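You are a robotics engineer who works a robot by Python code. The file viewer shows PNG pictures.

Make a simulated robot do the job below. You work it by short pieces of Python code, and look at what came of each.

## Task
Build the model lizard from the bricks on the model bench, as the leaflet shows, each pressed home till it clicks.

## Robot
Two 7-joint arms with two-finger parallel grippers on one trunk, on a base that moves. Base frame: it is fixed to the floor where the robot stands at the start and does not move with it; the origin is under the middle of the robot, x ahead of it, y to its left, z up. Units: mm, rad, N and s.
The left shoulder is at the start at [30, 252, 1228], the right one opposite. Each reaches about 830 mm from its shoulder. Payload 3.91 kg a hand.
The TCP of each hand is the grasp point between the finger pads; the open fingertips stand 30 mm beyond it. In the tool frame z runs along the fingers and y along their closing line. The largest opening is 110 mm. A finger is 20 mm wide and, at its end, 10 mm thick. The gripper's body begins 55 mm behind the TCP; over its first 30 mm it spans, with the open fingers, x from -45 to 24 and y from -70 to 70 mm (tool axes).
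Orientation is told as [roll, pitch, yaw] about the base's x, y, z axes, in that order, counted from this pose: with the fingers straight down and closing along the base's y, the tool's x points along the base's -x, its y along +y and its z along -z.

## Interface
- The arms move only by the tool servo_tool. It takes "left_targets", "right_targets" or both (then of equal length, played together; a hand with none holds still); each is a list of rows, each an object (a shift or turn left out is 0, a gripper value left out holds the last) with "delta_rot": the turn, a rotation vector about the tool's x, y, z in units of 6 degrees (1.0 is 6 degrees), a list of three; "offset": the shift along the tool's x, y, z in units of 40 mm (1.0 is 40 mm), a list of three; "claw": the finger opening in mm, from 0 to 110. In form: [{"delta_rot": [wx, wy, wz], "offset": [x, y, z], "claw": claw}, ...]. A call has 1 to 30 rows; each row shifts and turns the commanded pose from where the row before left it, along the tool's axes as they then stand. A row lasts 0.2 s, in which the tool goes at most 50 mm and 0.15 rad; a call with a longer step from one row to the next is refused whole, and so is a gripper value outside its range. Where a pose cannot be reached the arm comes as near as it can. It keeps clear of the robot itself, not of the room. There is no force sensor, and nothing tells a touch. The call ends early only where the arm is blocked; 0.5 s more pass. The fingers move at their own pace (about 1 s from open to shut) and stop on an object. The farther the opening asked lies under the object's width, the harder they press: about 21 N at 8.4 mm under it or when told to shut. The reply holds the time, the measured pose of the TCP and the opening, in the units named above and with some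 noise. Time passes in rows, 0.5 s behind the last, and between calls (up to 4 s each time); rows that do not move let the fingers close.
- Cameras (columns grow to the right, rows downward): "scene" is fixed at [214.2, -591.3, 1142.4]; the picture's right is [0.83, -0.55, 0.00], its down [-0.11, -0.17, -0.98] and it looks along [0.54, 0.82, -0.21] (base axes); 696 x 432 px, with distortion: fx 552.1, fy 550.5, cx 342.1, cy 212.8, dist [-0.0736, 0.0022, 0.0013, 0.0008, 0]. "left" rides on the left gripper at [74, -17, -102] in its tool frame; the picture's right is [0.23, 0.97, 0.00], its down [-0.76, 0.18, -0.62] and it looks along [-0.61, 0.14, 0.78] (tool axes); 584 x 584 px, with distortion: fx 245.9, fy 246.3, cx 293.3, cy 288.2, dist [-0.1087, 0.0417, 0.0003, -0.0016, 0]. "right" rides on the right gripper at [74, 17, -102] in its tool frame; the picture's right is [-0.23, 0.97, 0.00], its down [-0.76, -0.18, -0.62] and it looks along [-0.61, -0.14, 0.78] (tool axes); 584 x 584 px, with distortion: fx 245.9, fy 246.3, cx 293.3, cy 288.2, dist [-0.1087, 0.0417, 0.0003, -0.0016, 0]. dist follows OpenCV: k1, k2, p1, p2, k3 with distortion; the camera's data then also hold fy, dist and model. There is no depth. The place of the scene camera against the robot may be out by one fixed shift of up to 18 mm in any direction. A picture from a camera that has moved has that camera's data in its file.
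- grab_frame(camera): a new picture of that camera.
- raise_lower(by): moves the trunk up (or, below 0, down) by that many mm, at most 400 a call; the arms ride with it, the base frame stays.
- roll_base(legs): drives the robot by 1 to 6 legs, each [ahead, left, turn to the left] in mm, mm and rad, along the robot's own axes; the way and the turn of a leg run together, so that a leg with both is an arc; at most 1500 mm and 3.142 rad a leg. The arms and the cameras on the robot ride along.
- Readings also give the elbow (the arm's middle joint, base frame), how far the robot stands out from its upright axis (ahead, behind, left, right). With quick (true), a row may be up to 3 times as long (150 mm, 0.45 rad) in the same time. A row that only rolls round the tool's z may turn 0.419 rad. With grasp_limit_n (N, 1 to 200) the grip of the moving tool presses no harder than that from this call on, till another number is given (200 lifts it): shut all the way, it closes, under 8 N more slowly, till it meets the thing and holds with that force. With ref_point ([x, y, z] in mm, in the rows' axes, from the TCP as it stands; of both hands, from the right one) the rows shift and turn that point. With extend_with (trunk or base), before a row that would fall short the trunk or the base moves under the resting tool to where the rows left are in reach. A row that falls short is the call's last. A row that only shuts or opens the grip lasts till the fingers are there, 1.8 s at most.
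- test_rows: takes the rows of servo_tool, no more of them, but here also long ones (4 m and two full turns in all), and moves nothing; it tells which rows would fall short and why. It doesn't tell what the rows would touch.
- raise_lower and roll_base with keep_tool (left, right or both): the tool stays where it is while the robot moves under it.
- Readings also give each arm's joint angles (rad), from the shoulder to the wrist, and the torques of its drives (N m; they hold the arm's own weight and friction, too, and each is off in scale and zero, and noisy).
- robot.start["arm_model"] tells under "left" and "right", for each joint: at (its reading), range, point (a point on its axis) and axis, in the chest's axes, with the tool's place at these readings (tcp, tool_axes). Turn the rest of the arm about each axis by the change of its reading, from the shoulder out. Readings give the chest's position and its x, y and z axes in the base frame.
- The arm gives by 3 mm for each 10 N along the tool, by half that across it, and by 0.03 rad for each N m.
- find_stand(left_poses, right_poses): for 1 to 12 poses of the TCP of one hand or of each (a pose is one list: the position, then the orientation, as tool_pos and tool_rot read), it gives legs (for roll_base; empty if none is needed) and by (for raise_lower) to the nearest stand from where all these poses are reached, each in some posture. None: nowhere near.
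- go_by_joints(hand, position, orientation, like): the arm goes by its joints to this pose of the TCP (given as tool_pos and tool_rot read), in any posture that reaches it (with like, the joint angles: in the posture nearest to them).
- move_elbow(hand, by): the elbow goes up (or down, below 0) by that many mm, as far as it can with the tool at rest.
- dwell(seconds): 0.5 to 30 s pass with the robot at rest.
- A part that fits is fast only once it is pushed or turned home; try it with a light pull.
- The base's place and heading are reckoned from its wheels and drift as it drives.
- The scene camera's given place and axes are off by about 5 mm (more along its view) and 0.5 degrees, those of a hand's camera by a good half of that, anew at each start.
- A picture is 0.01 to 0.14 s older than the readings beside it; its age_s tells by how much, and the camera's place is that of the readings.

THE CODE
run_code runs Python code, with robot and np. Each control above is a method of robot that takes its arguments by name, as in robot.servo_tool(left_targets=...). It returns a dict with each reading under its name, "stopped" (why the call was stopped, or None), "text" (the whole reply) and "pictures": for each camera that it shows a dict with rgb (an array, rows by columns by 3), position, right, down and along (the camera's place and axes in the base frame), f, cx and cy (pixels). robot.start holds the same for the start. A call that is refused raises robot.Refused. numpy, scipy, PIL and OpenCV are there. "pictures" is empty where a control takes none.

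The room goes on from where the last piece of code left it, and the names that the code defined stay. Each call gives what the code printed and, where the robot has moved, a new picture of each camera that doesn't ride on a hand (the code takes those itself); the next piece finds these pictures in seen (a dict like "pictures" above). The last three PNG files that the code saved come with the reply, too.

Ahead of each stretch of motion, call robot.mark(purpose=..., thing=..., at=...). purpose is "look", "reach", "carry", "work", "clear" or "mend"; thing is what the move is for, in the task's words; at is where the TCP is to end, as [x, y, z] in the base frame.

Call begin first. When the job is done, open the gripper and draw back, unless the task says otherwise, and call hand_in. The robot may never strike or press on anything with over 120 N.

Request:
begin()

```text
The code runs in /workdir/runs/start0.
time: 0.0
left_tool_pos: [250.3, 164.8, 1164.1]
left_tool_rot: [0.0, 0.0, 0.001]
left_gripper_width: 110.2
left_joint angles: [1.869, 0.723, -1.072, 2.471, 2.014, -1.862, 1.822]
left_joint torques: [11.59, -0.94, 4.92, -1.95, 0.05, -0.15, -0.14]
left_elbow: [296.6, 451.3, 1252.8]
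right_tool_pos: [347.6, -111.7, 1073.2]
right_tool_rot: [-0.001, 0.0, 0.0]
right_gripper_width: 110.1
right_joint angles: [1.593, 0.559, -1.194, 2.183, -1.597, 1.888, -1.559]
right_joint torques: [16.72, -0.41, 7.92, 1.21, 0.05, -0.03, 0.06]
right_elbow: [320.6, -404.0, 1167.8]
trunk travel left (down, up): [-481.0, 33.0]
robot x, y, heading: [-2.3, -0.1, -0.001]
stands out: [403.0, 280.0, 528.0, 476.0]
chest position: [10.6, 0.1, 1233.7]
chest axes: [[0.9664, 0.0, -0.2572], [0.0, 1.0, 0.0], [0.2572, 0.0, 0.9664]]
at 0 s; pictures: scene
```

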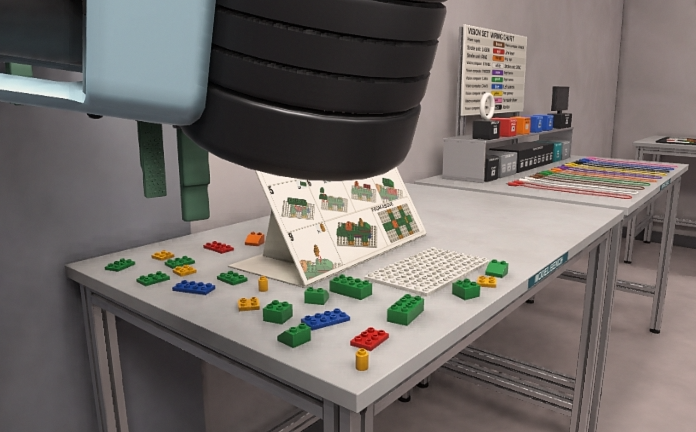

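```python
import numpy as np, cv2, json
from PIL import Image
print({k:(v if k not in('pictures','text','arm_model') else '...') for k,v in robot.start.items()})
print(robot.start['arm_model'])
P={}
for c in ['scene','left','right']:
    r=robot.grab_frame(camera=c)
    p=r['pictures'][c]
    P[c]=p
    print(c,{k:v for k,v in p.items() if k!='rgb'})
    im=Image.fromarray(p['rgb'])
    im.resize((im.width*2,im.height*2),Image.LANCZOS).save(c+'.png')
print(r['text'])
```

```text
{'stopped': None, 'text': '...', 'time': 0.0, 'left_tool_pos': [250.3, 164.8, 1164.1], 'left_tool_rot': [0.0, 0.0, 0.001], 'left_gripper_width': 110.2, 'left_joint angles': [1.869, 0.723, -1.072, 2.471, 2.014, -1.862, 1.822], 'left_joint torques': [11.59, -0.94, 4.92, -1.95, 0.05, -0.15, -0.14], 'left_elbow': [296.6, 451.3, 1252.8], 'right_tool_pos': [347.6, -111.7, 1073.2], 'right_tool_rot': [-0.001, 0.0, 0.0], 'right_gripper_width': 110.1, 'right_joint angles': [1.593, 0.559, -1.194, 2.183, -1.597, 1.888, -1.559], 'right_joint torques': [16.72, -0.41, 7.92, 1.21, 0.05, -0.03, 0.06], 'right_elbow': [320.6, -404.0, 1167.8], 'trunk travel left (down, up)': [-481.0, 33.0], 'robot x, y, heading': [-2.3, -0.1, -0.001], 'stands out': [403.0, 280.0, 528.0, 476.0], 'chest position': [10.6, 0.1, 1233.7], 'chest axes': [[0.9664, 0.0, -0.2572], [0.0, 1.0, 0.0], [0.2572, 0.0, 0.9664]], 'pictures': '...', 'arm_model': '...'}
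{'left': {'at': [1.87012, 0.72292, -1.07181, 2.47121, 2.01411, -1.86314, 1.82195], 'range': [[-1.15192, 2.96706], [-0.40143, 2.56563], [-2.56563, 2.56563], [0.03491, 2.51327], [-2.86234, 2.86234], [-2.00713, 2.00713], [-3.00197, 3.00197]], 'point': [[20.0, 182.0, 0.0], [20.0, 252.0, 0.0], [91.5, 318.1, 22.1], [270.9, 452.4, 92.4], [264.1, 358.1, 132.7], [200.5, 164.4, 178.1], [214.7, 164.4, 124.9]], 'axis': [[0.0, -1.0, 0.0], [-0.2948, 0.0, 0.9555], [-0.7165, -0.6616, -0.2211], [0.5614, -0.3589, -0.7457], [0.3042, 0.9275, -0.2173], [-0.936, 0.2486, -0.2492], [-0.2572, 0.0001, 0.9664]], 'slides': [False, False, False, False, False, False, False], 'tcp': [249.4, 164.3, -5.5], 'tool_axes': [[-0.9664, 0.0001, -0.2572], [0.0001, 1.0, -0.0001], [0.2572, -0.0001, -0.9664]]}, 'right': {'at': [1.59349, 0.55851, -1.19433, 2.18271, -1.59715, 1.8888, -1.55945], 'range': [[-1.15192, 2.96706], [-0.40143, 2.56563], [-2.56563, 2.56563], [0.03491, 2.51327], [-2.86234, 2.86234], [-2.00713, 2.00713], [-3.00197, 3.00197]], 'point': [[20.0, -182.0, 0.0], [20.0, -252.0, 0.0], [104.6, -304.9, 1.9], [316.7, -404.7, 17.8], [336.9, -310.8, 54.2], [318.0, -112.3, 116.6], [332.2, -112.3, 63.5]], 'axis': [[0.0, -1.0, 0.0], [0.0228, 0.0, -0.9997], [0.8478, -0.53, 0.0193], [-0.216, -0.3118, 0.9253], [-0.0906, 0.95, 0.2989], [-0.9662, -0.011, -0.2577], [0.2577, -0.0005, -0.9662]], 'slides': [False, False, False, False, False, False, False], 'tcp': [367.0, -112.4, -67.0], 'tool_axes': [[-0.9662, 0.0004, -0.2577], [0.0005, 1.0, -0.0004], [0.2577, -0.0005, -0.9662]]}}
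scene {'position': array([ 214.2, -591.3, 1142.4]), 'right': array([ 0.835 , -0.5502,  0.    ]), 'down': array([-0.1142, -0.1733, -0.9782]), 'along': array([ 0.5383,  0.8168, -0.2076]), 'f': 552.1, 'cx': 342.1, 'cy': 212.8, 'fy': 550.5, 'dist': array([-0.0736,  0.0022,  0.0013,  0.0008,  0.    ]), 'model': 'radial', 'age_s': 0.078}
left {'position': array([ 174.9,  148.8, 1264.8]), 'right': array([-2.262e-01,  9.741e-01, -5.000e-04]), 'down': array([0.7621, 0.1773, 0.6227]), 'along': array([ 0.6066,  0.1406, -0.7825]), 'f': 245.9, 'cx': 293.3, 'cy': 288.2, 'fy': 246.3, 'dist': array([-0.1087,  0.0417,  0.0003, -0.0016,  0.    ]), 'model': 'radial', 'age_s': 0.099}
right {'position': array([ 275.2,  -95.6, 1177.4]), 'right': array([ 2.279e-01,  9.737e-01, -2.000e-04]), 'down': array([ 0.7613, -0.1779,  0.6235]), 'along': array([ 0.6071, -0.1422, -0.7819]), 'f': 245.9, 'cx': 293.3, 'cy': 288.2, 'fy': 246.3, 'dist': array([-0.1087,  0.0417,  0.0003, -0.0016,  0.    ]), 'model': 'radial', 'age_s': 0.079}
taken
at 0 s; pictures: scene.png, left.png, right.png
```

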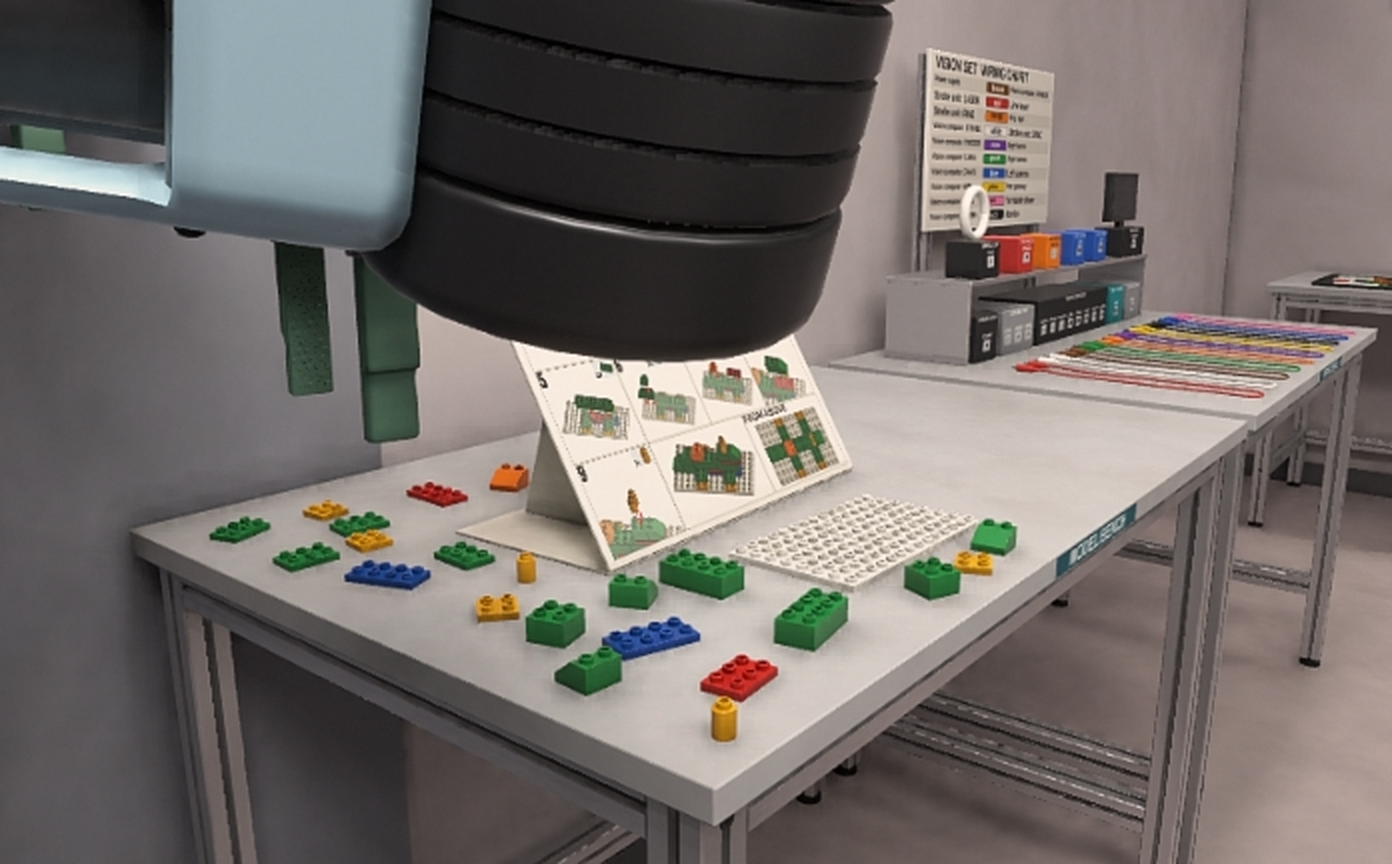

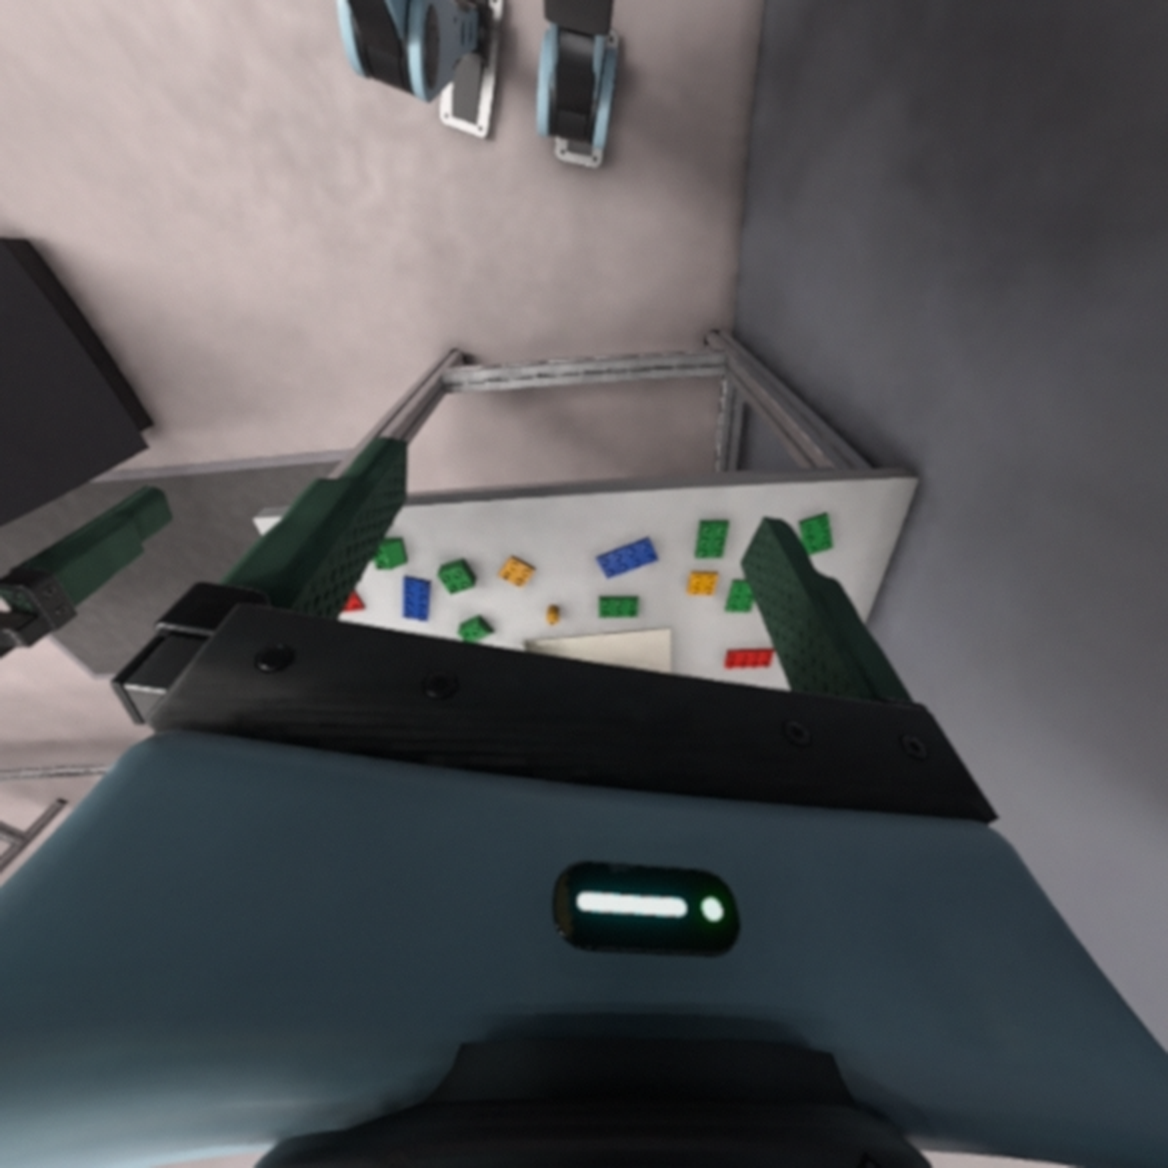

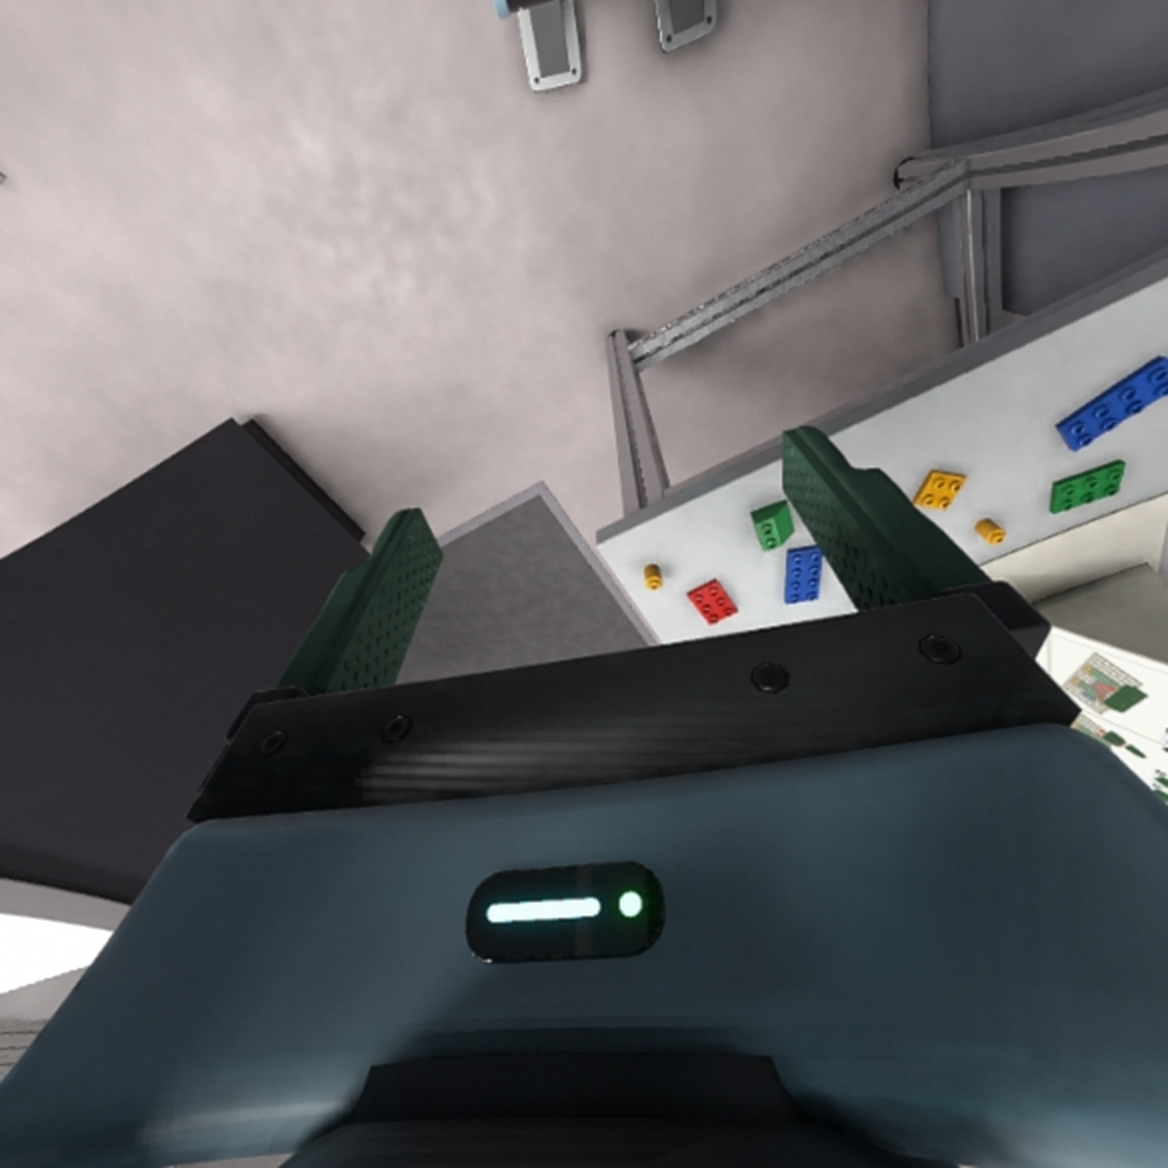

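```python
def Kd(p):
    return np.array([[p['f'],0,p['cx']],[0,p['fy'],p['cy']],[0,0,1.]]),np.array(p['dist'],float)
def Rc(p):
    R=np.array([p['right'],p['down'],p['along']],float).T
    u,s,vt=np.linalg.svd(R); return u@vt
def ray(p,uv):
    K,d=Kd(p)
    n=cv2.undistortPointsIter(np.array(uv,float).reshape(-1,1,2),K,d,None,None,(cv2.TERM_CRITERIA_COUNT|cv2.TERM_CRITERIA_EPS,50,1e-9)).reshape(-1,2)
    v=np.c_[n,np.ones(len(n))]@Rc(p).T
    v/=np.linalg.norm(v,axis=1)[:,None]
    return v
def onz(p,uv,z):
    v=ray(p,uv); o=np.array(p['position'],float)
    return o+v*((z-o[2])/v[:,2])[:,None]
def proj(p,X):
    K,d=Kd(p); X=np.array(X,float).reshape(-1,3)
    c=(X-np.array(p['position']))@Rc(p)
    x=c[:,0]/c[:,2]; y=c[:,1]/c[:,2]; r2=x*x+y*y
    k=1+d[0]*r2+d[1]*r2*r2+d[4]*r2**3
    xd=x*k+2*d[2]*x*y+d[3]*(r2+2*x*x); yd=y*k+d[2]*(r2+2*y*y)+2*d[3]*x*y
    return np.c_[K[0,0]*xd+K[0,2],K[1,1]*yd+K[1,2]]
def tri(obs):
    A=np.zeros((3,3));b=np.zeros(3)
    for p,uv in obs:
        v=ray(p,[uv])[0];M=np.eye(3)-np.outer(v,v);A+=M;b+=M@np.array(p['position'])
    X=np.linalg.solve(A,b)
    return X,[np.round(proj(p,X)[0]-uv,1) for p,uv in obs]
np.set_printoptions(precision=2,suppress=True,linewidth=160)
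h=lambda x,y:((x-.5)/2,(y-.5)/2)
S,L,R=P['scene'],P['left'],P['right']
print('corner',tri([(S,h(716,790)),(R,h(598,544)),(L,h(254,518))]))
print('corner2',tri([(S,h(131,531)),(L,h(918,478))]))
print('yellow round',tri([(S,h(724,720)),(R,h(653,577))]))
print('yellow round2',tri([(S,h(526,568)),(R,h(990,531)),(L,h(552,615))]))
print('red',tri([(S,h(739,674)),(R,h(713,602))]))
print('blue',tri([(S,h(650,634)),(R,h(803,575)),(L,h(416,598))]))
print('blue2',tri([(S,h(388,572)),(L,h(627,557))]))
print('yel plate',tri([(S,h(497,605)),(R,h(940,490)),(L,h(517,571))]))
im=Image.fromarray(S['rgb']).crop((240,160,520,320)); im.resize((im.width*5,im.height*5),Image.LANCZOS).save('a.png')
im=Image.fromarray(S['rgb']).crop((90,220,400,380)); im.resize((im.width*5,im.height*5),Image.LANCZOS).save('b.png')
```

```text
corner (array([ 523.38, -145.1 ,  820.38]), [array([-4. ,  3.1]), array([-0.7,  2.4]), array([0.4, 0.7])])
corner2 (array([314.23, 528.02, 828.64]), [array([-1.6,  0.7]), array([-0.6,  1.5])])
yellow round (array([ 561.23, -101.34,  833.51]), [array([-2.6,  2.5]), array([0.1, 2.4])])
yellow round2 (array([573.83, 198.1 , 837.77]), [array([-2.5,  2.2]), array([-0.1,  2.1]), array([-0.2,  0.7])])
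red (array([609.14, -49.63, 830.04]), [array([-2.9,  3. ]), array([0.1, 2.8])])
blue (array([592.45,  35.86, 830.75]), [array([-3.3,  3.7]), array([0.3, 2. ]), array([-0.5,  1.2])])
blue2 (array([478.94, 262.73, 833.41]), [array([-2.5,  2.1]), array([-0.6,  2.3])])
yel plate (array([524.68, 148.02, 831.41]), [array([-3.2,  2.8]), array([0.1, 1.9]), array([-0.5,  1.4])])
at 0 s; pictures: a.png, b.png
```

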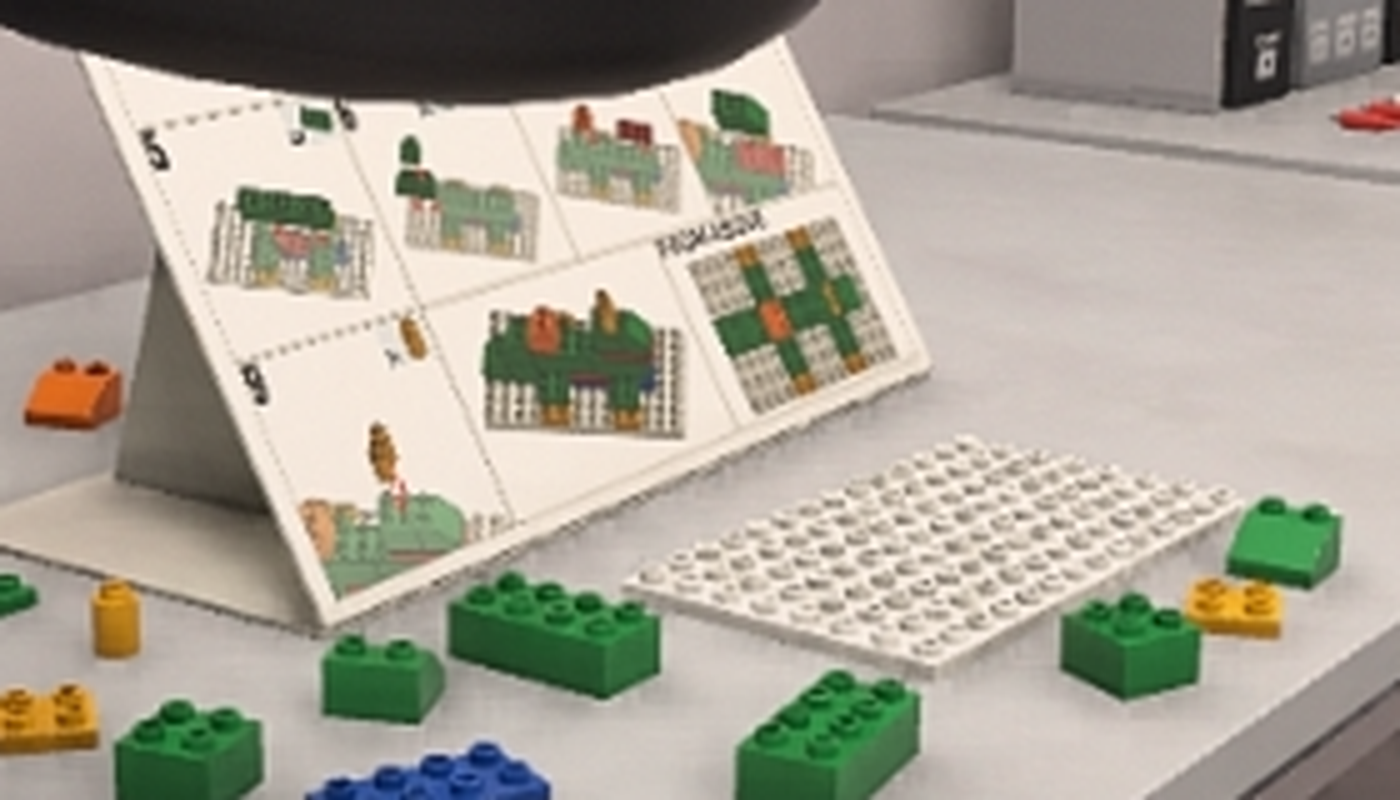

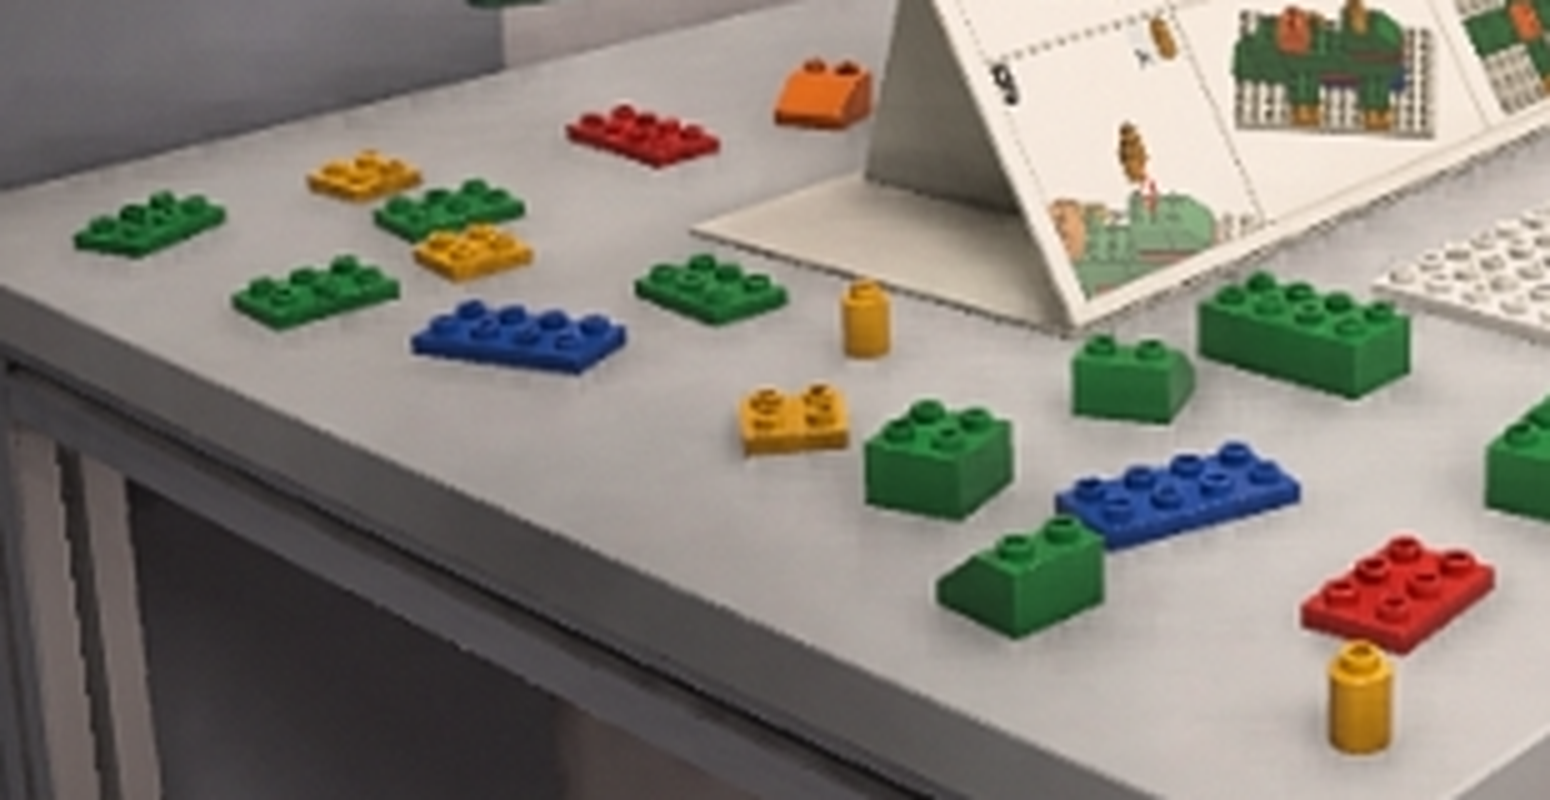

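```python
def ortho(p,z,x0,x1,y0,y1,s=2.0,ang=0,org=(0,0),interp=cv2.INTER_CUBIC):
    xs=np.arange(x0,x1,1/s); ys=np.arange(y1,y0,-1/s)
    X,Y=np.meshgrid(xs,ys)
    c,sn=np.cos(ang),np.sin(ang)
    W=np.c_[(org[0]+c*X-sn*Y).ravel(),(org[1]+sn*X+c*Y).ravel(),np.full(X.size,z)]
    uv=proj(p,W)
    cam=(W-np.array(p['position']))@Rc(p)
    bad=(cam[:,2]<=1)|(np.hypot(cam[:,0],cam[:,1])>2*cam[:,2])
    uv[bad]=-10
    m=uv.reshape(X.shape+(2,)).astype(np.float32)
    return cv2.remap(p['rgb'],m[...,0],m[...,1],interp)
o=ortho(S,825,200,1500,-300,800,s=1.0)
for x in range(200,1500,100):
    cv2.line(o,(x-200,0),(x-200,1100),(255,255,0),1); cv2.putText(o,str(x),(x-200+2,12),0,0.45,(255,0,0),1)
for y in range(-300,800,100):
    cv2.line(o,(0,800-y),(1300,800-y),(255,255,0),1); cv2.putText(o,str(y),(2,800-y-2),0,0.45,(255,0,0),1)
Image.fromarray(o).save('a.png')
for n,uv in dict(c_near=(716,790),c_far=(131,531),c_right=(1248,420),c_rb=(800,364),pl1=(730,553),pl2=(853,586),pl3=(978,517),pl4=(866,494),lf1=(611,573),lf2=(853,470),lfb=(457,533)).items():
    print(n,onz(S,[h(*uv)],824))
```

```text
c_near [[ 527.17 -147.27  824.  ]]
c_far [[319.06 547.88 824.  ]]
c_right [[1750.1  248.3  824. ]]
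c_rb [[1535.23 1016.33  824.  ]]
pl1 [[770.1  178.14 824.  ]]
pl2 [[804.87  52.41 824.  ]]
pl3 [[1043.35  131.85  824.  ]]
pl4 [[1008.55  258.98  824.  ]]
lf1 [[653.97 190.42 824.  ]]
lf2 [[1067.84  345.96  824.  ]]
lfb [[586.61 369.46 824.  ]]
at 0 s; pictures: a.png
```

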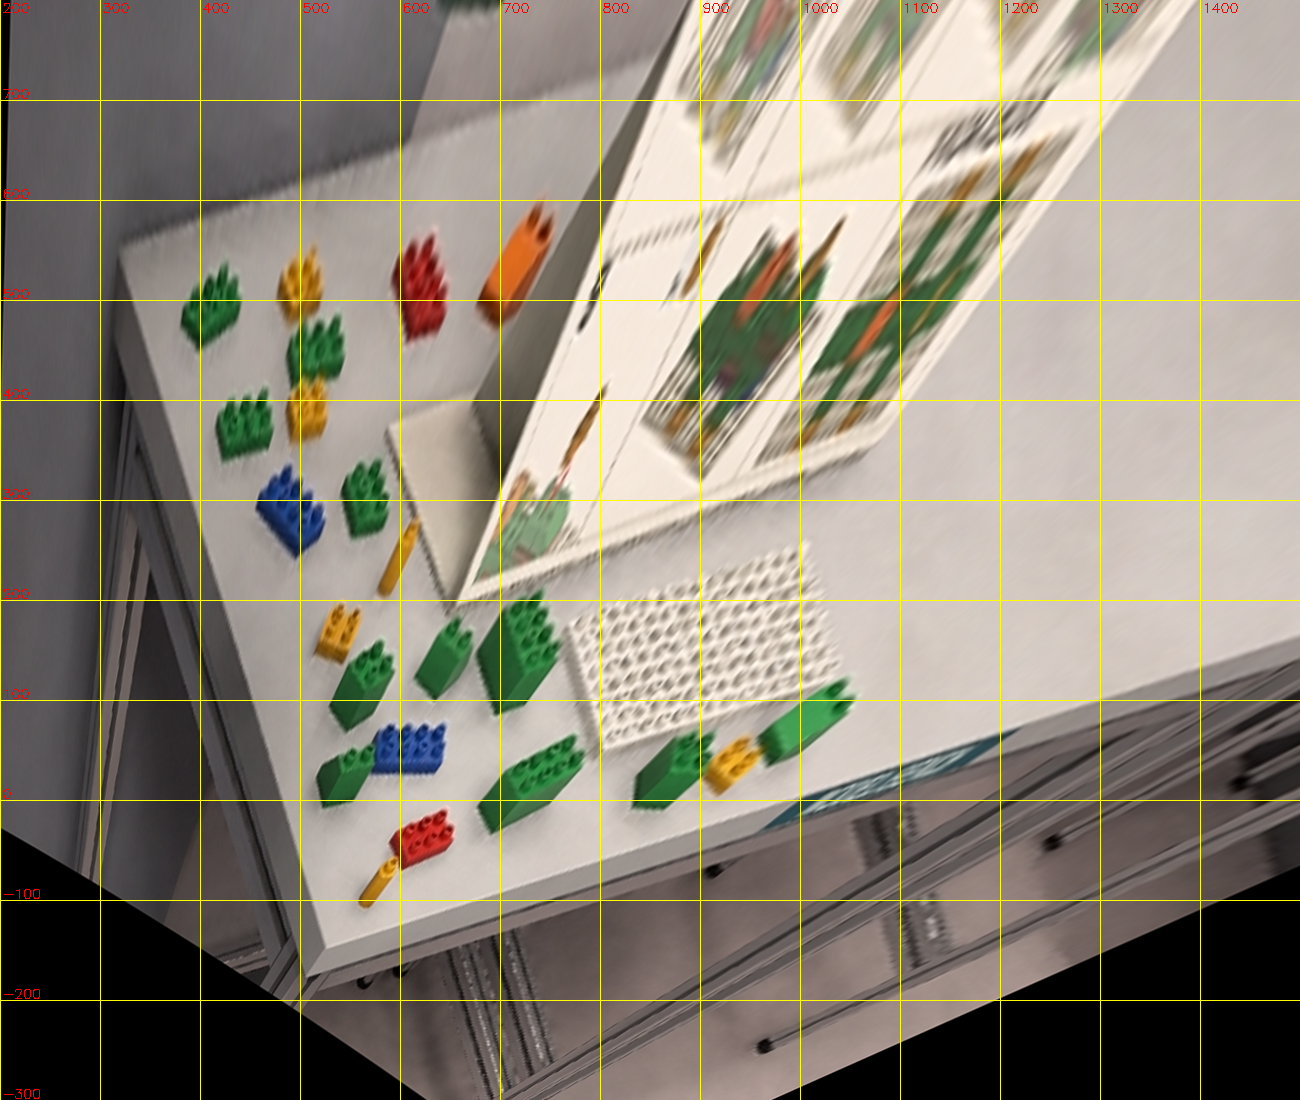

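```python
ANG=np.radians(17.7); ORG=np.array([525,-147.])
def b2w(u,v,z=0):
    c,s=np.cos(ANG),np.sin(ANG); return np.array([ORG[0]+c*u-s*v,ORG[1]+s*u+c*v,z])
def w2b(X):
    c,s=np.cos(ANG),np.sin(ANG); d=np.array(X)[...,:2]-ORG
    return np.stack([c*d[...,0]+s*d[...,1],-s*d[...,0]+c*d[...,1]],-1)
px=dict(gp1=(240,528),yp1=(325,510),gp2=(360,523),yp2=(369,540),gp3=(306,556),bp1=(388,574),gp4=(464,555),rp1=(437,494),os=(509,479),yr1=(526,570),yp3=(497,607),gb1=(556,624),gs1=(633,592),gB1=(702,575),bp2=(650,636),gs2=(590,671),rp2=(739,676),yr2=(724,721),gB2=(811,620),gb2=(932,579),yp4=(974,563),gs3=(994,538))
W0={}
for k,uv in px.items():
    z=829 if k[1]=='p' else 834
    W0[k]=onz(S,[h(*uv)],z)[0]; print(k,W0[k],w2b(W0[k]))
print('black',tri([(L,h(150,425)),(R,h(363,540))]),tri([(L,h(28,240)),(R,h(250,418))]))
print('mat',onz(R,[h(541,483)],0),'feet',onz(L,[h(465,135),h(580,165)],30),onz(R,[h(555,88),h(688,45)],30))
print('legs',onz(L,[h(455,355),h(715,340)],0), 'wall',onz(L,[h(765,0),h(735,330)],0))
print('bar',tri([(L,h(445,380)),(R,h(635,355))]),tri([(L,h(722,363)),(R,h(960,172))]))
def fs(**k):
    try:
        r=robot.find_stand(**k); print(r if not isinstance(r,dict) else r.get('text'))
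    except robot.Refused as e: print('ref',e)
pl=[list(b2w(u,v,880))+[0,0,ANG] for u,v in [(350,172),(560,172),(450,120),(450,230)]]
far=[list(W0[k][:2])+[856,0,0,ANG] for k in ['gp1','rp1','os']]
fs(right_poses=pl); fs(left_poses=pl); fs(left_poses=far); fs(left_poses=far,right_poses=pl); fs(left_poses=far+pl)
```

```text
gp1 [409.78 482.97 829.  ] [ 81.76 635.18]
yp1 [497.   500.27 829.  ] [170.12 625.14]
gp2 [513.3  436.23 829.  ] [166.17 559.18]
yp2 [503.8  378.42 829.  ] [139.55 506.99]
gp3 [441.79 363.32 829.  ] [ 75.89 511.46]
bp1 [488.03 277.88 829.  ] [ 93.96 416.01]
gp4 [561.38 290.04 829.  ] [167.53 405.29]
rp1 [615.24 495.97 829.  ] [281.45 585.1 ]
os [698.16 494.14 834.  ] [359.89 558.14]
yr1 [584.35 211.04 834.  ] [165.4  323.05]
yp3 [534.41 158.21 829.  ] [101.76 287.9 ]
gb1 [551.62  91.49 834.  ] [ 97.87 219.1 ]
gs1 [632.61 117.67 834.  ] [182.99 219.42]
gB1 [700.32 120.55 834.  ] [248.36 201.58]
bp2 [603.61  45.15 829.  ] [133.31 159.16]
gs2 [533.42   6.46 834.  ] [ 54.67 143.63]
rp2 [617.3  -44.85 829.  ] [118.99  69.25]
yr2 [566.25 -99.56 834.  ] [53.72 32.65]
gB2 [712.05  -4.8  834.  ] [221.43  78.6 ]
gb2 [850.96   8.49 834.  ] [357.81  49.03]
yp4 [921.19  26.66 829.  ] [430.24  44.99]
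gs3 [978.33  54.77 834.  ] [493.22  54.39]
black (array([ 873.56, -882.05,   55.23]), [array([0. , 0.1]), array([-0.1, -0.1])]) (array([ 477.19, -932.03,  112.08]), [array([-2. , -1.8]), array([1.2, 0.7])])
mat [[ 849.78 -356.57    0.  ]] feet [[ 115.64 -108.12   30.  ]
 [ 111.47  120.21   30.  ]] [[  99.71 -110.35   30.  ]
 [ 101.64  119.42   30.  ]]
legs [[548.05 -99.44   0.  ]
 [368.57 513.19   0.  ]] wall [[-178.74  390.03    0.  ]
 [ 334.64  552.05    0.  ]]
bar (array([515.21, -62.64, 274.28]), [array([-0.2, -1.2]), array([0.6, 1.2])]) (array([361.04, 464.94, 262.46]), [array([-0. , -1.3]), array([0.4, 1.8])])
legs: [[300.0, 150.0, 0.0], [0.0, 0.0, 0.524]]
by: -200.0
legs: [[225.0, 75.0, 0.0], [0.0, 0.0, -1.047]]
by: -100.0
legs: [[150.0, 75.0, 0.0]]
by: -100.0
legs: [[900.0, -75.0, 0.0], [0.0, 0.0, 1.571]]
by: 0.0
legs: [[225.0, 75.0, 0.0], [0.0, 0.0, -1.047]]
by: -100.0
at 0 s; pictures: scene
```

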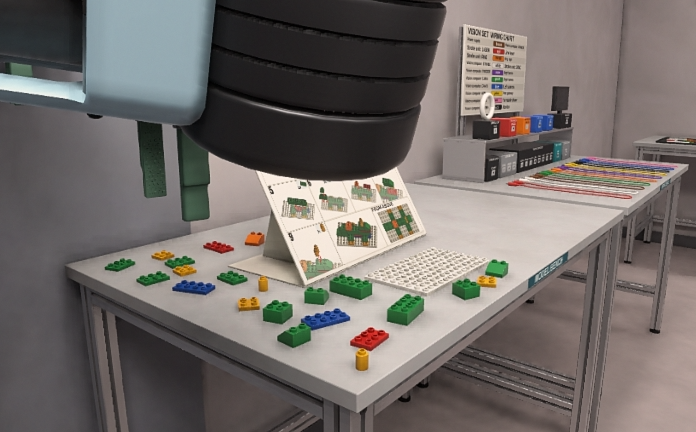

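```python
def fs(**k):
    try:
        r=robot.find_stand(**k); return r
    except robot.Refused as e: return str(e)
r=fs(right_poses=[[600,-252,856,0,0,0]]); print({k:v for k,v in r.items() if k not in('pictures',)})
for x in [620,650,680,710,750,800]:
    r=fs(right_poses=[[x,-252,856,0,0,0]]); print(x,r.get('legs'),r.get('by'))
print()
for y in [-100,-200,-300,-400,-500,-600,-700,-800,-850]:
    row=[]
    for x in [-100,0,100,200,300,400,500,600]:
        r=fs(right_poses=[[x,y,856,0,0,0]]); row.append(('%4d'%r['by']) if r.get('legs')==[] else '   x')
    print(y,' '.join(row))
```

```text
{'stopped': None, 'text': 'legs: []\nby: -200.0', 'legs': [], 'by': -200.0}
620 [[75.0, 0.0, 0.0]] -100.0
650 [[75.0, 0.0, 0.0]] -100.0
680 [[150.0, 0.0, 0.0]] -100.0
710 [[150.0, 0.0, 0.0]] -100.0
750 [[150.0, 0.0, 0.0]] -200.0
800 [[225.0, 0.0, 0.0]] -100.0

-100    x    x    x    0    0    0 -100    x
-200    x    x    x    x    0    0    0    x
-300    x    x    x    x    0    0    0    x
-400    0    x    x    0    0    0 -100    x
-500    0    0    0    0    0    0 -100    x
-600    0    0    0    0    0 -100    x    x
-700    0    0    0    0 -100    x    x    x
-800    x    x    x    x    x    x    x    x
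-850    x    x    x    x    x    x    x    x
at 0 s; pictures: scene
```

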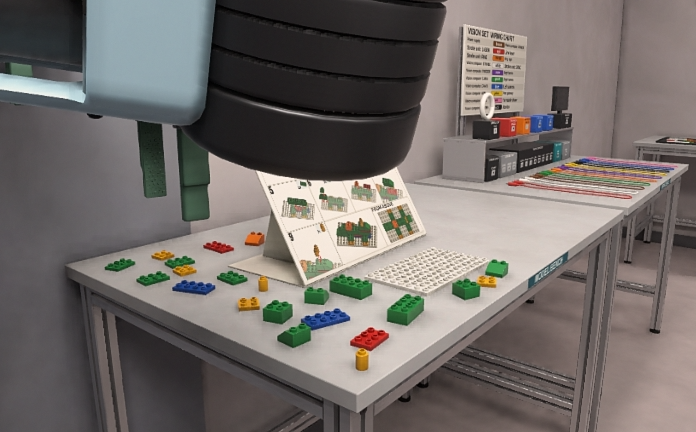

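```python
from scipy.spatial.transform import Rotation as Rot
from scipy.optimize import least_squares
R0=np.diag([-1.,1,-1])
def rpy2R(r): return Rot.from_euler('xyz',r).as_matrix()@R0
def R2rpy(Rm): return Rot.from_matrix(Rm@R0.T).as_euler('xyz')
def Rz(a): return Rot.from_euler('z',a).as_matrix()
AM=robot.start['arm_model']
def fk(hand,q,chest=None):
    m=AM[hand]; Rm=np.eye(3); t=np.zeros(3); pts=[]
    for i in range(7):
        p=np.array(m['point'][i]); a=np.array(m['axis'][i]); a=a/np.linalg.norm(a)
        pts.append(Rm@p+t)
        Ri=Rot.from_rotvec(a*(q[i]-m['at'][i])).as_matrix()
        t=t+Rm@(p-Ri@p); Rm=Rm@Ri
    tcp=Rm@np.array(m['tcp'])+t; Rt=Rm@np.array(m['tool_axes']).T
    pts=np.array(pts)
    if chest is not None:
        cp,cR=chest; return cR@tcp+cp,cR@Rt,pts@cR.T+cp
    return tcp,Rt,pts
def chest_of(r): return np.array(r['chest position']),np.array(r['chest axes']).T
st=robot.start
print(fk('right',st['right_joint angles'],chest_of(st)))
def mkrows(p0,Ra,path):
    rows=[];p=np.array(p0,float);Rm=Ra
    for (p1,R1,cl) in path:
        row={'offset':[float(x) for x in Rm.T@(np.array(p1)-p)/40],'delta_rot':[float(x) for x in Rot.from_matrix(Rm.T@R1).as_rotvec()/np.radians(6)]}
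        if cl is not None: row['claw']=float(cl)
        rows.append(row);p=np.array(p1,float);Rm=R1
    return rows
p0=np.array(st['right_tool_pos']);Ra=rpy2R(st['right_tool_rot'])
for tgt in [(560,-252,856),(600,-252,856),(620,-252,856),(150,-300,856),(100,-350,856),(200,-200,856),(200,-200,930),(100,-800,856),(100,-850,856)]:
    r=robot.test_rows(right_targets=mkrows(p0,Ra,[((350,-300,950),Ra,None),(tgt,Ra,None)])); print(tgt,r['text'])
```

```text
(array([ 347.96, -112.29, 1074.49]), array([[-1.,  0.,  0.],
       [ 0.,  1.,  0.],
       [-0.,  0., -1.]]), array([[  29.93, -181.9 , 1228.56],
       [  29.93, -251.9 , 1228.56],
       [ 112.14, -304.84, 1208.6 ],
       [ 321.14, -404.75, 1169.33],
       [ 350.05, -310.86, 1199.32],
       [ 347.9 , -112.37, 1264.52],
       [ 347.95, -112.32, 1209.55]]))
(560, -252, 856) every row is in reach
(600, -252, 856) every row is in reach
(620, -252, 856) every row is in reach
(150, -300, 856) right hand would fall short: row 2 (row 2: joint 4 at its end (1 is at the shoulder); short by 96.0 mm and 0.0 rad; no clear posture reaches the last pose from here; it does with the base 0.0 mm ahead and 100.0 to the left; it does with the tool turned by [0.0, 0.262, 0.0] rad about the base axes; with extend_with the robot looks for a place from which the rows are in reach)
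(100, -350, 856) right hand would fall short: row 2 (row 2: joint 4 at its end (1 is at the shoulder); short by 148.0 mm and 0.0 rad; no clear posture reaches the last pose from here; it does with the base 0.0 mm ahead and 100.0 to the left; it does with the tool turned by [0.0, 0.524, 0.0] rad about the base axes; with extend_with the robot looks for a place from which the rows are in reach)
(200, -200, 856) every row is in reach
(200, -200, 930) right hand would fall short: row 2 (row 2: joint 4 at its end (1 is at the shoulder); short by 80.0 mm and 0.0 rad; no clear posture reaches the last pose from here; it does with the base -71.0 mm ahead and 71.0 to the left; it does with the tool turned by [-0.524, 0.0, 0.0] rad about the base axes; with extend_with the robot looks for a place from which the rows are in reach)
(100, -800, 856) right hand would fall short: row 2 (row 2: joint 7 at its end (1 is at the shoulder); short by 256.0 mm and 0.0 rad; another posture of the arm reaches the last pose; with extend_with the robot looks for a place from which the rows are in reach)
(100, -850, 856) right hand would fall short: row 2 (row 2: joint 7 at its end (1 is at the shoulder); short by 304.0 mm and 0.0 rad; another posture of the arm reaches the last pose; with extend_with the robot looks for a place from which the rows are in reach)
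at 0 s; pictures: scene
```

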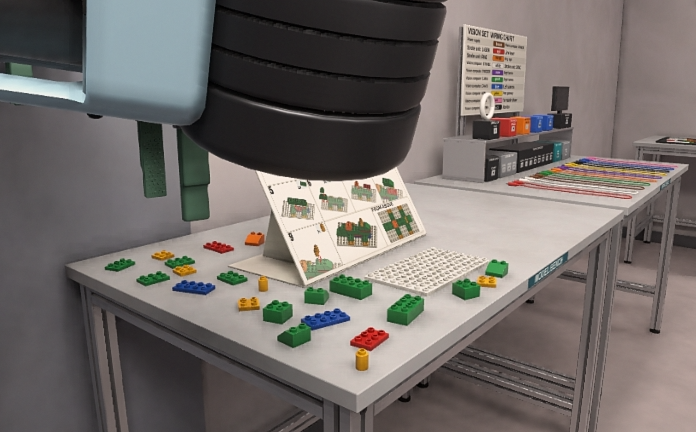

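```python
U=np.array([np.cos(ANG),np.sin(ANG),0]);V=np.array([-np.sin(ANG),np.cos(ANG),0]);Z=np.array([0,0,1.])
def onplane(p,uv,p0,n):
    v=ray(p,uv); o=np.array(p['position'],float)
    return o+v*(((p0-o)@n)/(v@n))[:,None]
a=onz(S,[h(611,570)],827)[0]; b=onz(S,[h(853,467)],827)[0]
print(w2b(a),w2b(b))
e=(b-a)/np.linalg.norm(b-a)
t=onplane(S,[h(515,342)],a,e)[0]; t2=onplane(S,[h(793,337)],b,e)[0]
print(t,w2b(t),t2,w2b(t2))
up=(t-a)/np.linalg.norm(t-a); print('up',up,np.degrees(np.arcsin(up[2])), np.degrees(np.arcsin(((t2-b)/np.linalg.norm(t2-b))[2])),np.degrees(np.arctan2(e[1],e[0])))
LF=dict(a=a,e=e,up=up)
def rect(p,a,e,up,x0,x1,y0,y1,s,interp=cv2.INTER_CUBIC):
    X,Y=np.meshgrid(np.arange(x0,x1,1/s),np.arange(y1,y0,-1/s))
    W=a+X.ravel()[:,None]*e+Y.ravel()[:,None]*up
    uv=proj(p,W); cam=(W-np.array(p['position']))@Rc(p)
    uv[(cam[:,2]<=1)|(np.hypot(cam[:,0],cam[:,1])>2*cam[:,2])]=-10
    m=uv.reshape(X.shape+(2,)).astype(np.float32)
    return cv2.remap(p['rgb'],m[...,0],m[...,1],interp)
def avg(c,n=8):
    ps=[robot.grab_frame(camera=c)['pictures'][c] for i in range(n)]
    p=dict(ps[0]); p['rgb']=np.mean([q['rgb'].astype(np.float32) for q in ps],0).round().astype(np.uint8)
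    for k in ['position','right','down','along']: p[k]=np.mean([q[k] for q in ps],0)
    p['sd']=np.std([q['position'] for q in ps],0)
    return p
S=avg('scene'); R=avg('right'); print(R['sd'],R['position'])
Image.fromarray(rect(S,a,e,up,-20,470,-10,380,3)).save('a.png')
Image.fromarray(rect(R,a,e,up,-20,470,-10,380,2)).save('b.png')
```

```text
[224.87 281.64] [669.14 305.95]
[ 616.21  287.91 1014.95] [219.12 386.59] [1039.36  426.98  974.24] [664.52 390.42]
up [-0.17  0.46  0.87] 60.78422401589106 60.118466203654876 20.83188717955481
[0. 0. 0.] [ 275.2  -95.6 1177.4]
at 0 s; pictures: a.png, b.png
```

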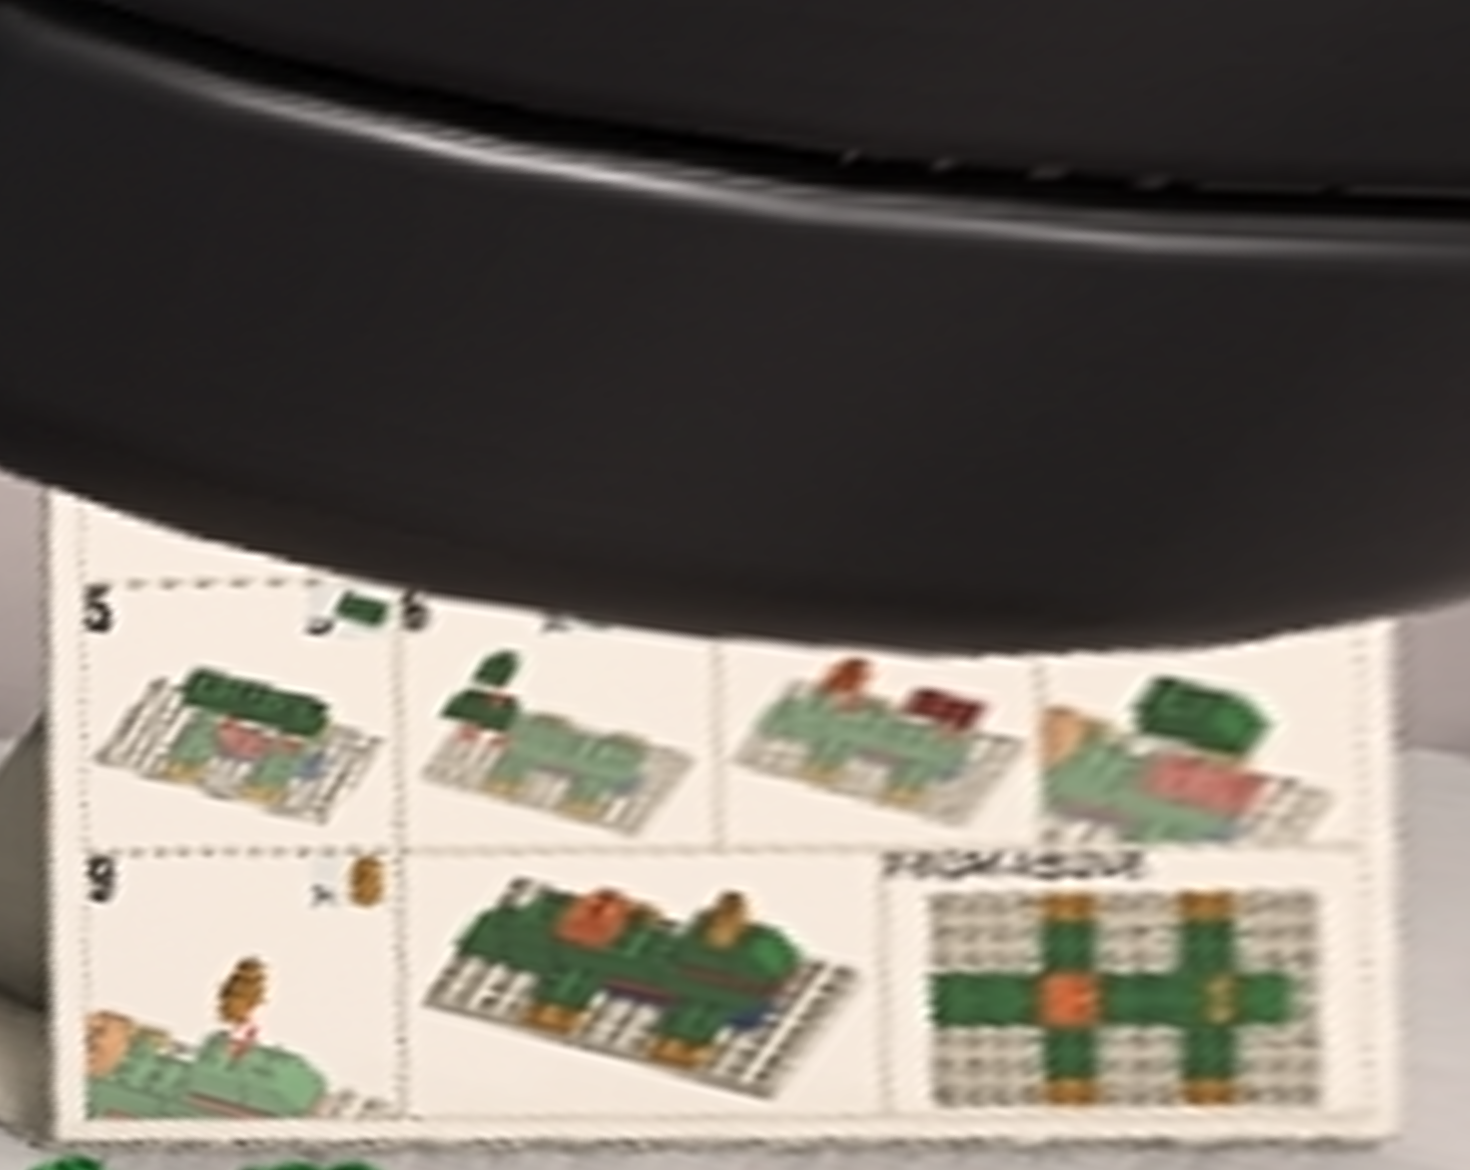

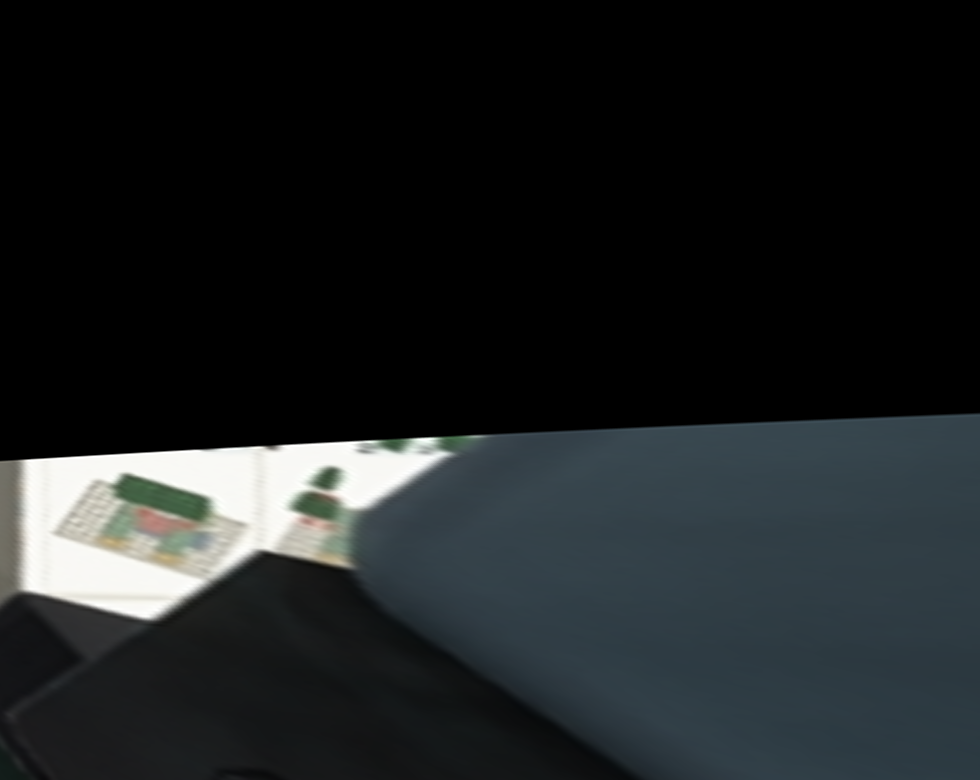

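```python
def stand(su,sv,hd):
    hd=np.radians(hd); c=np.array([su,sv])-Rz(hd)[:2,:2]@np.array([30,-252.]); return c,hd
def bench2rob(c,hd,P_,Rb,dz=0):
    Q=Rz(-hd); return Q@(np.array(P_,float)-np.array([c[0],c[1],dz])),Q@Rb
def down(yaw): return Rz(np.radians(yaw))@R0
def interp(pa,Ra,pb,Rb,step=45,rstep=0.14):
    rv=Rot.from_matrix(Ra.T@Rb).as_rotvec(); n=max(1,int(np.ceil(max(np.linalg.norm(pb-pa)/step,np.linalg.norm(rv)/rstep))))
    return [(pa+(pb-pa)*k/n,Ra@Rot.from_rotvec(rv*k/n).as_matrix(),None) for k in range(1,n+1)]
nin=np.array([-0.05*.866,.866,-.5]);nin/=np.linalg.norm(nin); ex=np.array([1,0.05,0.]);ex-=nin*(ex@nin);ex/=np.linalg.norm(ex)
RlookP=np.c_[ex,np.cross(nin,ex),nin]; RlookM=np.c_[-ex,np.cross(nin,-ex),nin]
q=np.array(st['right_joint angles'])
for j4 in [0.035,0.3,0.5,2.5]:
    qq=q.copy();qq[3]=j4; t,_,pts=fk('right',qq); print(j4,np.linalg.norm(pts[5]-pts[1]))
def test(c,hd,seq,dz=30):
    path=[bench2rob(c,hd,P_,Rb,dz)+(None,) for P_,Rb in seq]
    try: return robot.test_rows(right_targets=mkrows(p0,Ra,path))['text']
    except robot.Refused as e: return 'REF '+str(e)
for hd_ in [60,75]:
    c,hd=stand(-45,140,hd_); print(hd_,c)
    print('lookP',test(c,hd,[((230,200,1050),down(hd_+60)),((221,265,995),RlookP),((536,280,995),RlookP),((430,120,900),down(180))]))
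    print('lookM',test(c,hd,[((300,200,1050),down(hd_-30)),((345,265,995),RlookM),((640,280,995),RlookM),((430,120,900),down(0))]))
    for yaw in [0,90,180,270]:
        mid=[((300,200,950),down(hd_+60)),((400,170,950),down(150))] if yaw>=90 else [((300,200,950),down(hd_+60)),((400,170,950),down(150)),((400,170,950),down(270))]
        print(yaw,test(c,hd,mid+[((400,170,900),down(yaw)),((500,120,856),down(yaw)),((500,230,856),down(yaw)),((540,170,900),down(yaw)),((350,170,860),down(yaw))]))
```

```text
0.035 640.9509658791667
0.3 641.7850754729407
0.5 634.9700190368566
2.5 259.8502437238492
60 [-278.24  240.02]
lookP right hand would fall short: row 1, 2, 3, 4 (row 1: joint 4 at its end (1 is at the shoulder); short by 166.0 mm and 0.471 rad; another posture of the arm reaches the last pose; with extend_with the robot looks for a place from which the rows are in reach)
lookM right hand would fall short: row 3, 4 (row 3: joint 3, 7 at its end (1 is at the shoulder); short by 194.0 mm and 0.0 rad; another posture of the arm reaches the last pose; with extend_with the robot looks for a place from which the rows are in reach)
0 right hand would fall short: row 1, 2, 3, 4 (row 1: joint 7 at its end (1 is at the shoulder); short by 153.0 mm and 0.367 rad; another posture of the arm reaches the last pose; with extend_with the robot looks for a place from which the rows are in reach)
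90 right hand would fall short: row 1, 2, 3, 4, 5, 6, 7 (row 1: joint 7 at its end (1 is at the shoulder); short by 153.0 mm and 0.367 rad; another posture of the arm reaches the last pose; with extend_with the robot looks for a place from which the rows are in reach)
180 right hand would fall short: row 1, 2, 3, 4, 5, 6, 7 (row 1: joint 7 at its end (1 is at the shoulder); short by 153.0 mm and 0.367 rad; another posture of the arm reaches the last pose; with extend_with the robot looks for a place from which the rows are in reach)
270 right hand would fall short: row 1, 2, 3, 4, 5, 6, 7 (row 1: joint 7 at its end (1 is at the shoulder); short by 153.0 mm and 0.367 rad; another posture of the arm reaches the last pose; with extend_with the robot looks for a place from which the rows are in reach)
75 [-296.18  176.24]
lookP right hand would fall short: row 1, 2, 3, 4 (row 1: joint 4 at its end (1 is at the shoulder); short by 293.0 mm and 0.698 rad; another posture of the arm reaches the last pose; with extend_with the robot looks for a place from which the rows are in reach)
lookM right hand would fall short: row 1, 3, 4 (row 1: joint 4 at its end (1 is at the shoulder); short by 298.0 mm and 0.314 rad; another posture of the arm reaches the last pose; with extend_with the robot looks for a place from which the rows are in reach)
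0 right hand would fall short: row 1, 3, 4 (row 1: joint 4, 7 at its end (1 is at the shoulder); short by 195.0 mm and 0.401 rad; another posture of the arm reaches the last pose; with extend_with the robot looks for a place from which the rows are in reach)
90 right hand would fall short: row 1 (row 1: joint 4, 7 at its end (1 is at the shoulder); short by 195.0 mm and 0.401 rad; another posture of the arm reaches the last pose; with extend_with the robot looks for a place from which the rows are in reach)
180 right hand would fall short: row 1, 3, 4, 5, 6, 7 (row 1: joint 4, 7 at its end (1 is at the shoulder); short by 195.0 mm and 0.401 rad; another posture of the arm reaches the last pose; with extend_with the robot looks for a place from which the rows are in reach)
270 right hand would fall short: row 1, 3, 4, 5, 6, 7 (row 1: joint 4, 7 at its end (1 is at the shoulder); short by 195.0 mm and 0.401 rad; another posture of the arm reaches the last pose; with extend_with the robot looks for a place from which the rows are in reach)
at 0 s; pictures: scene
```

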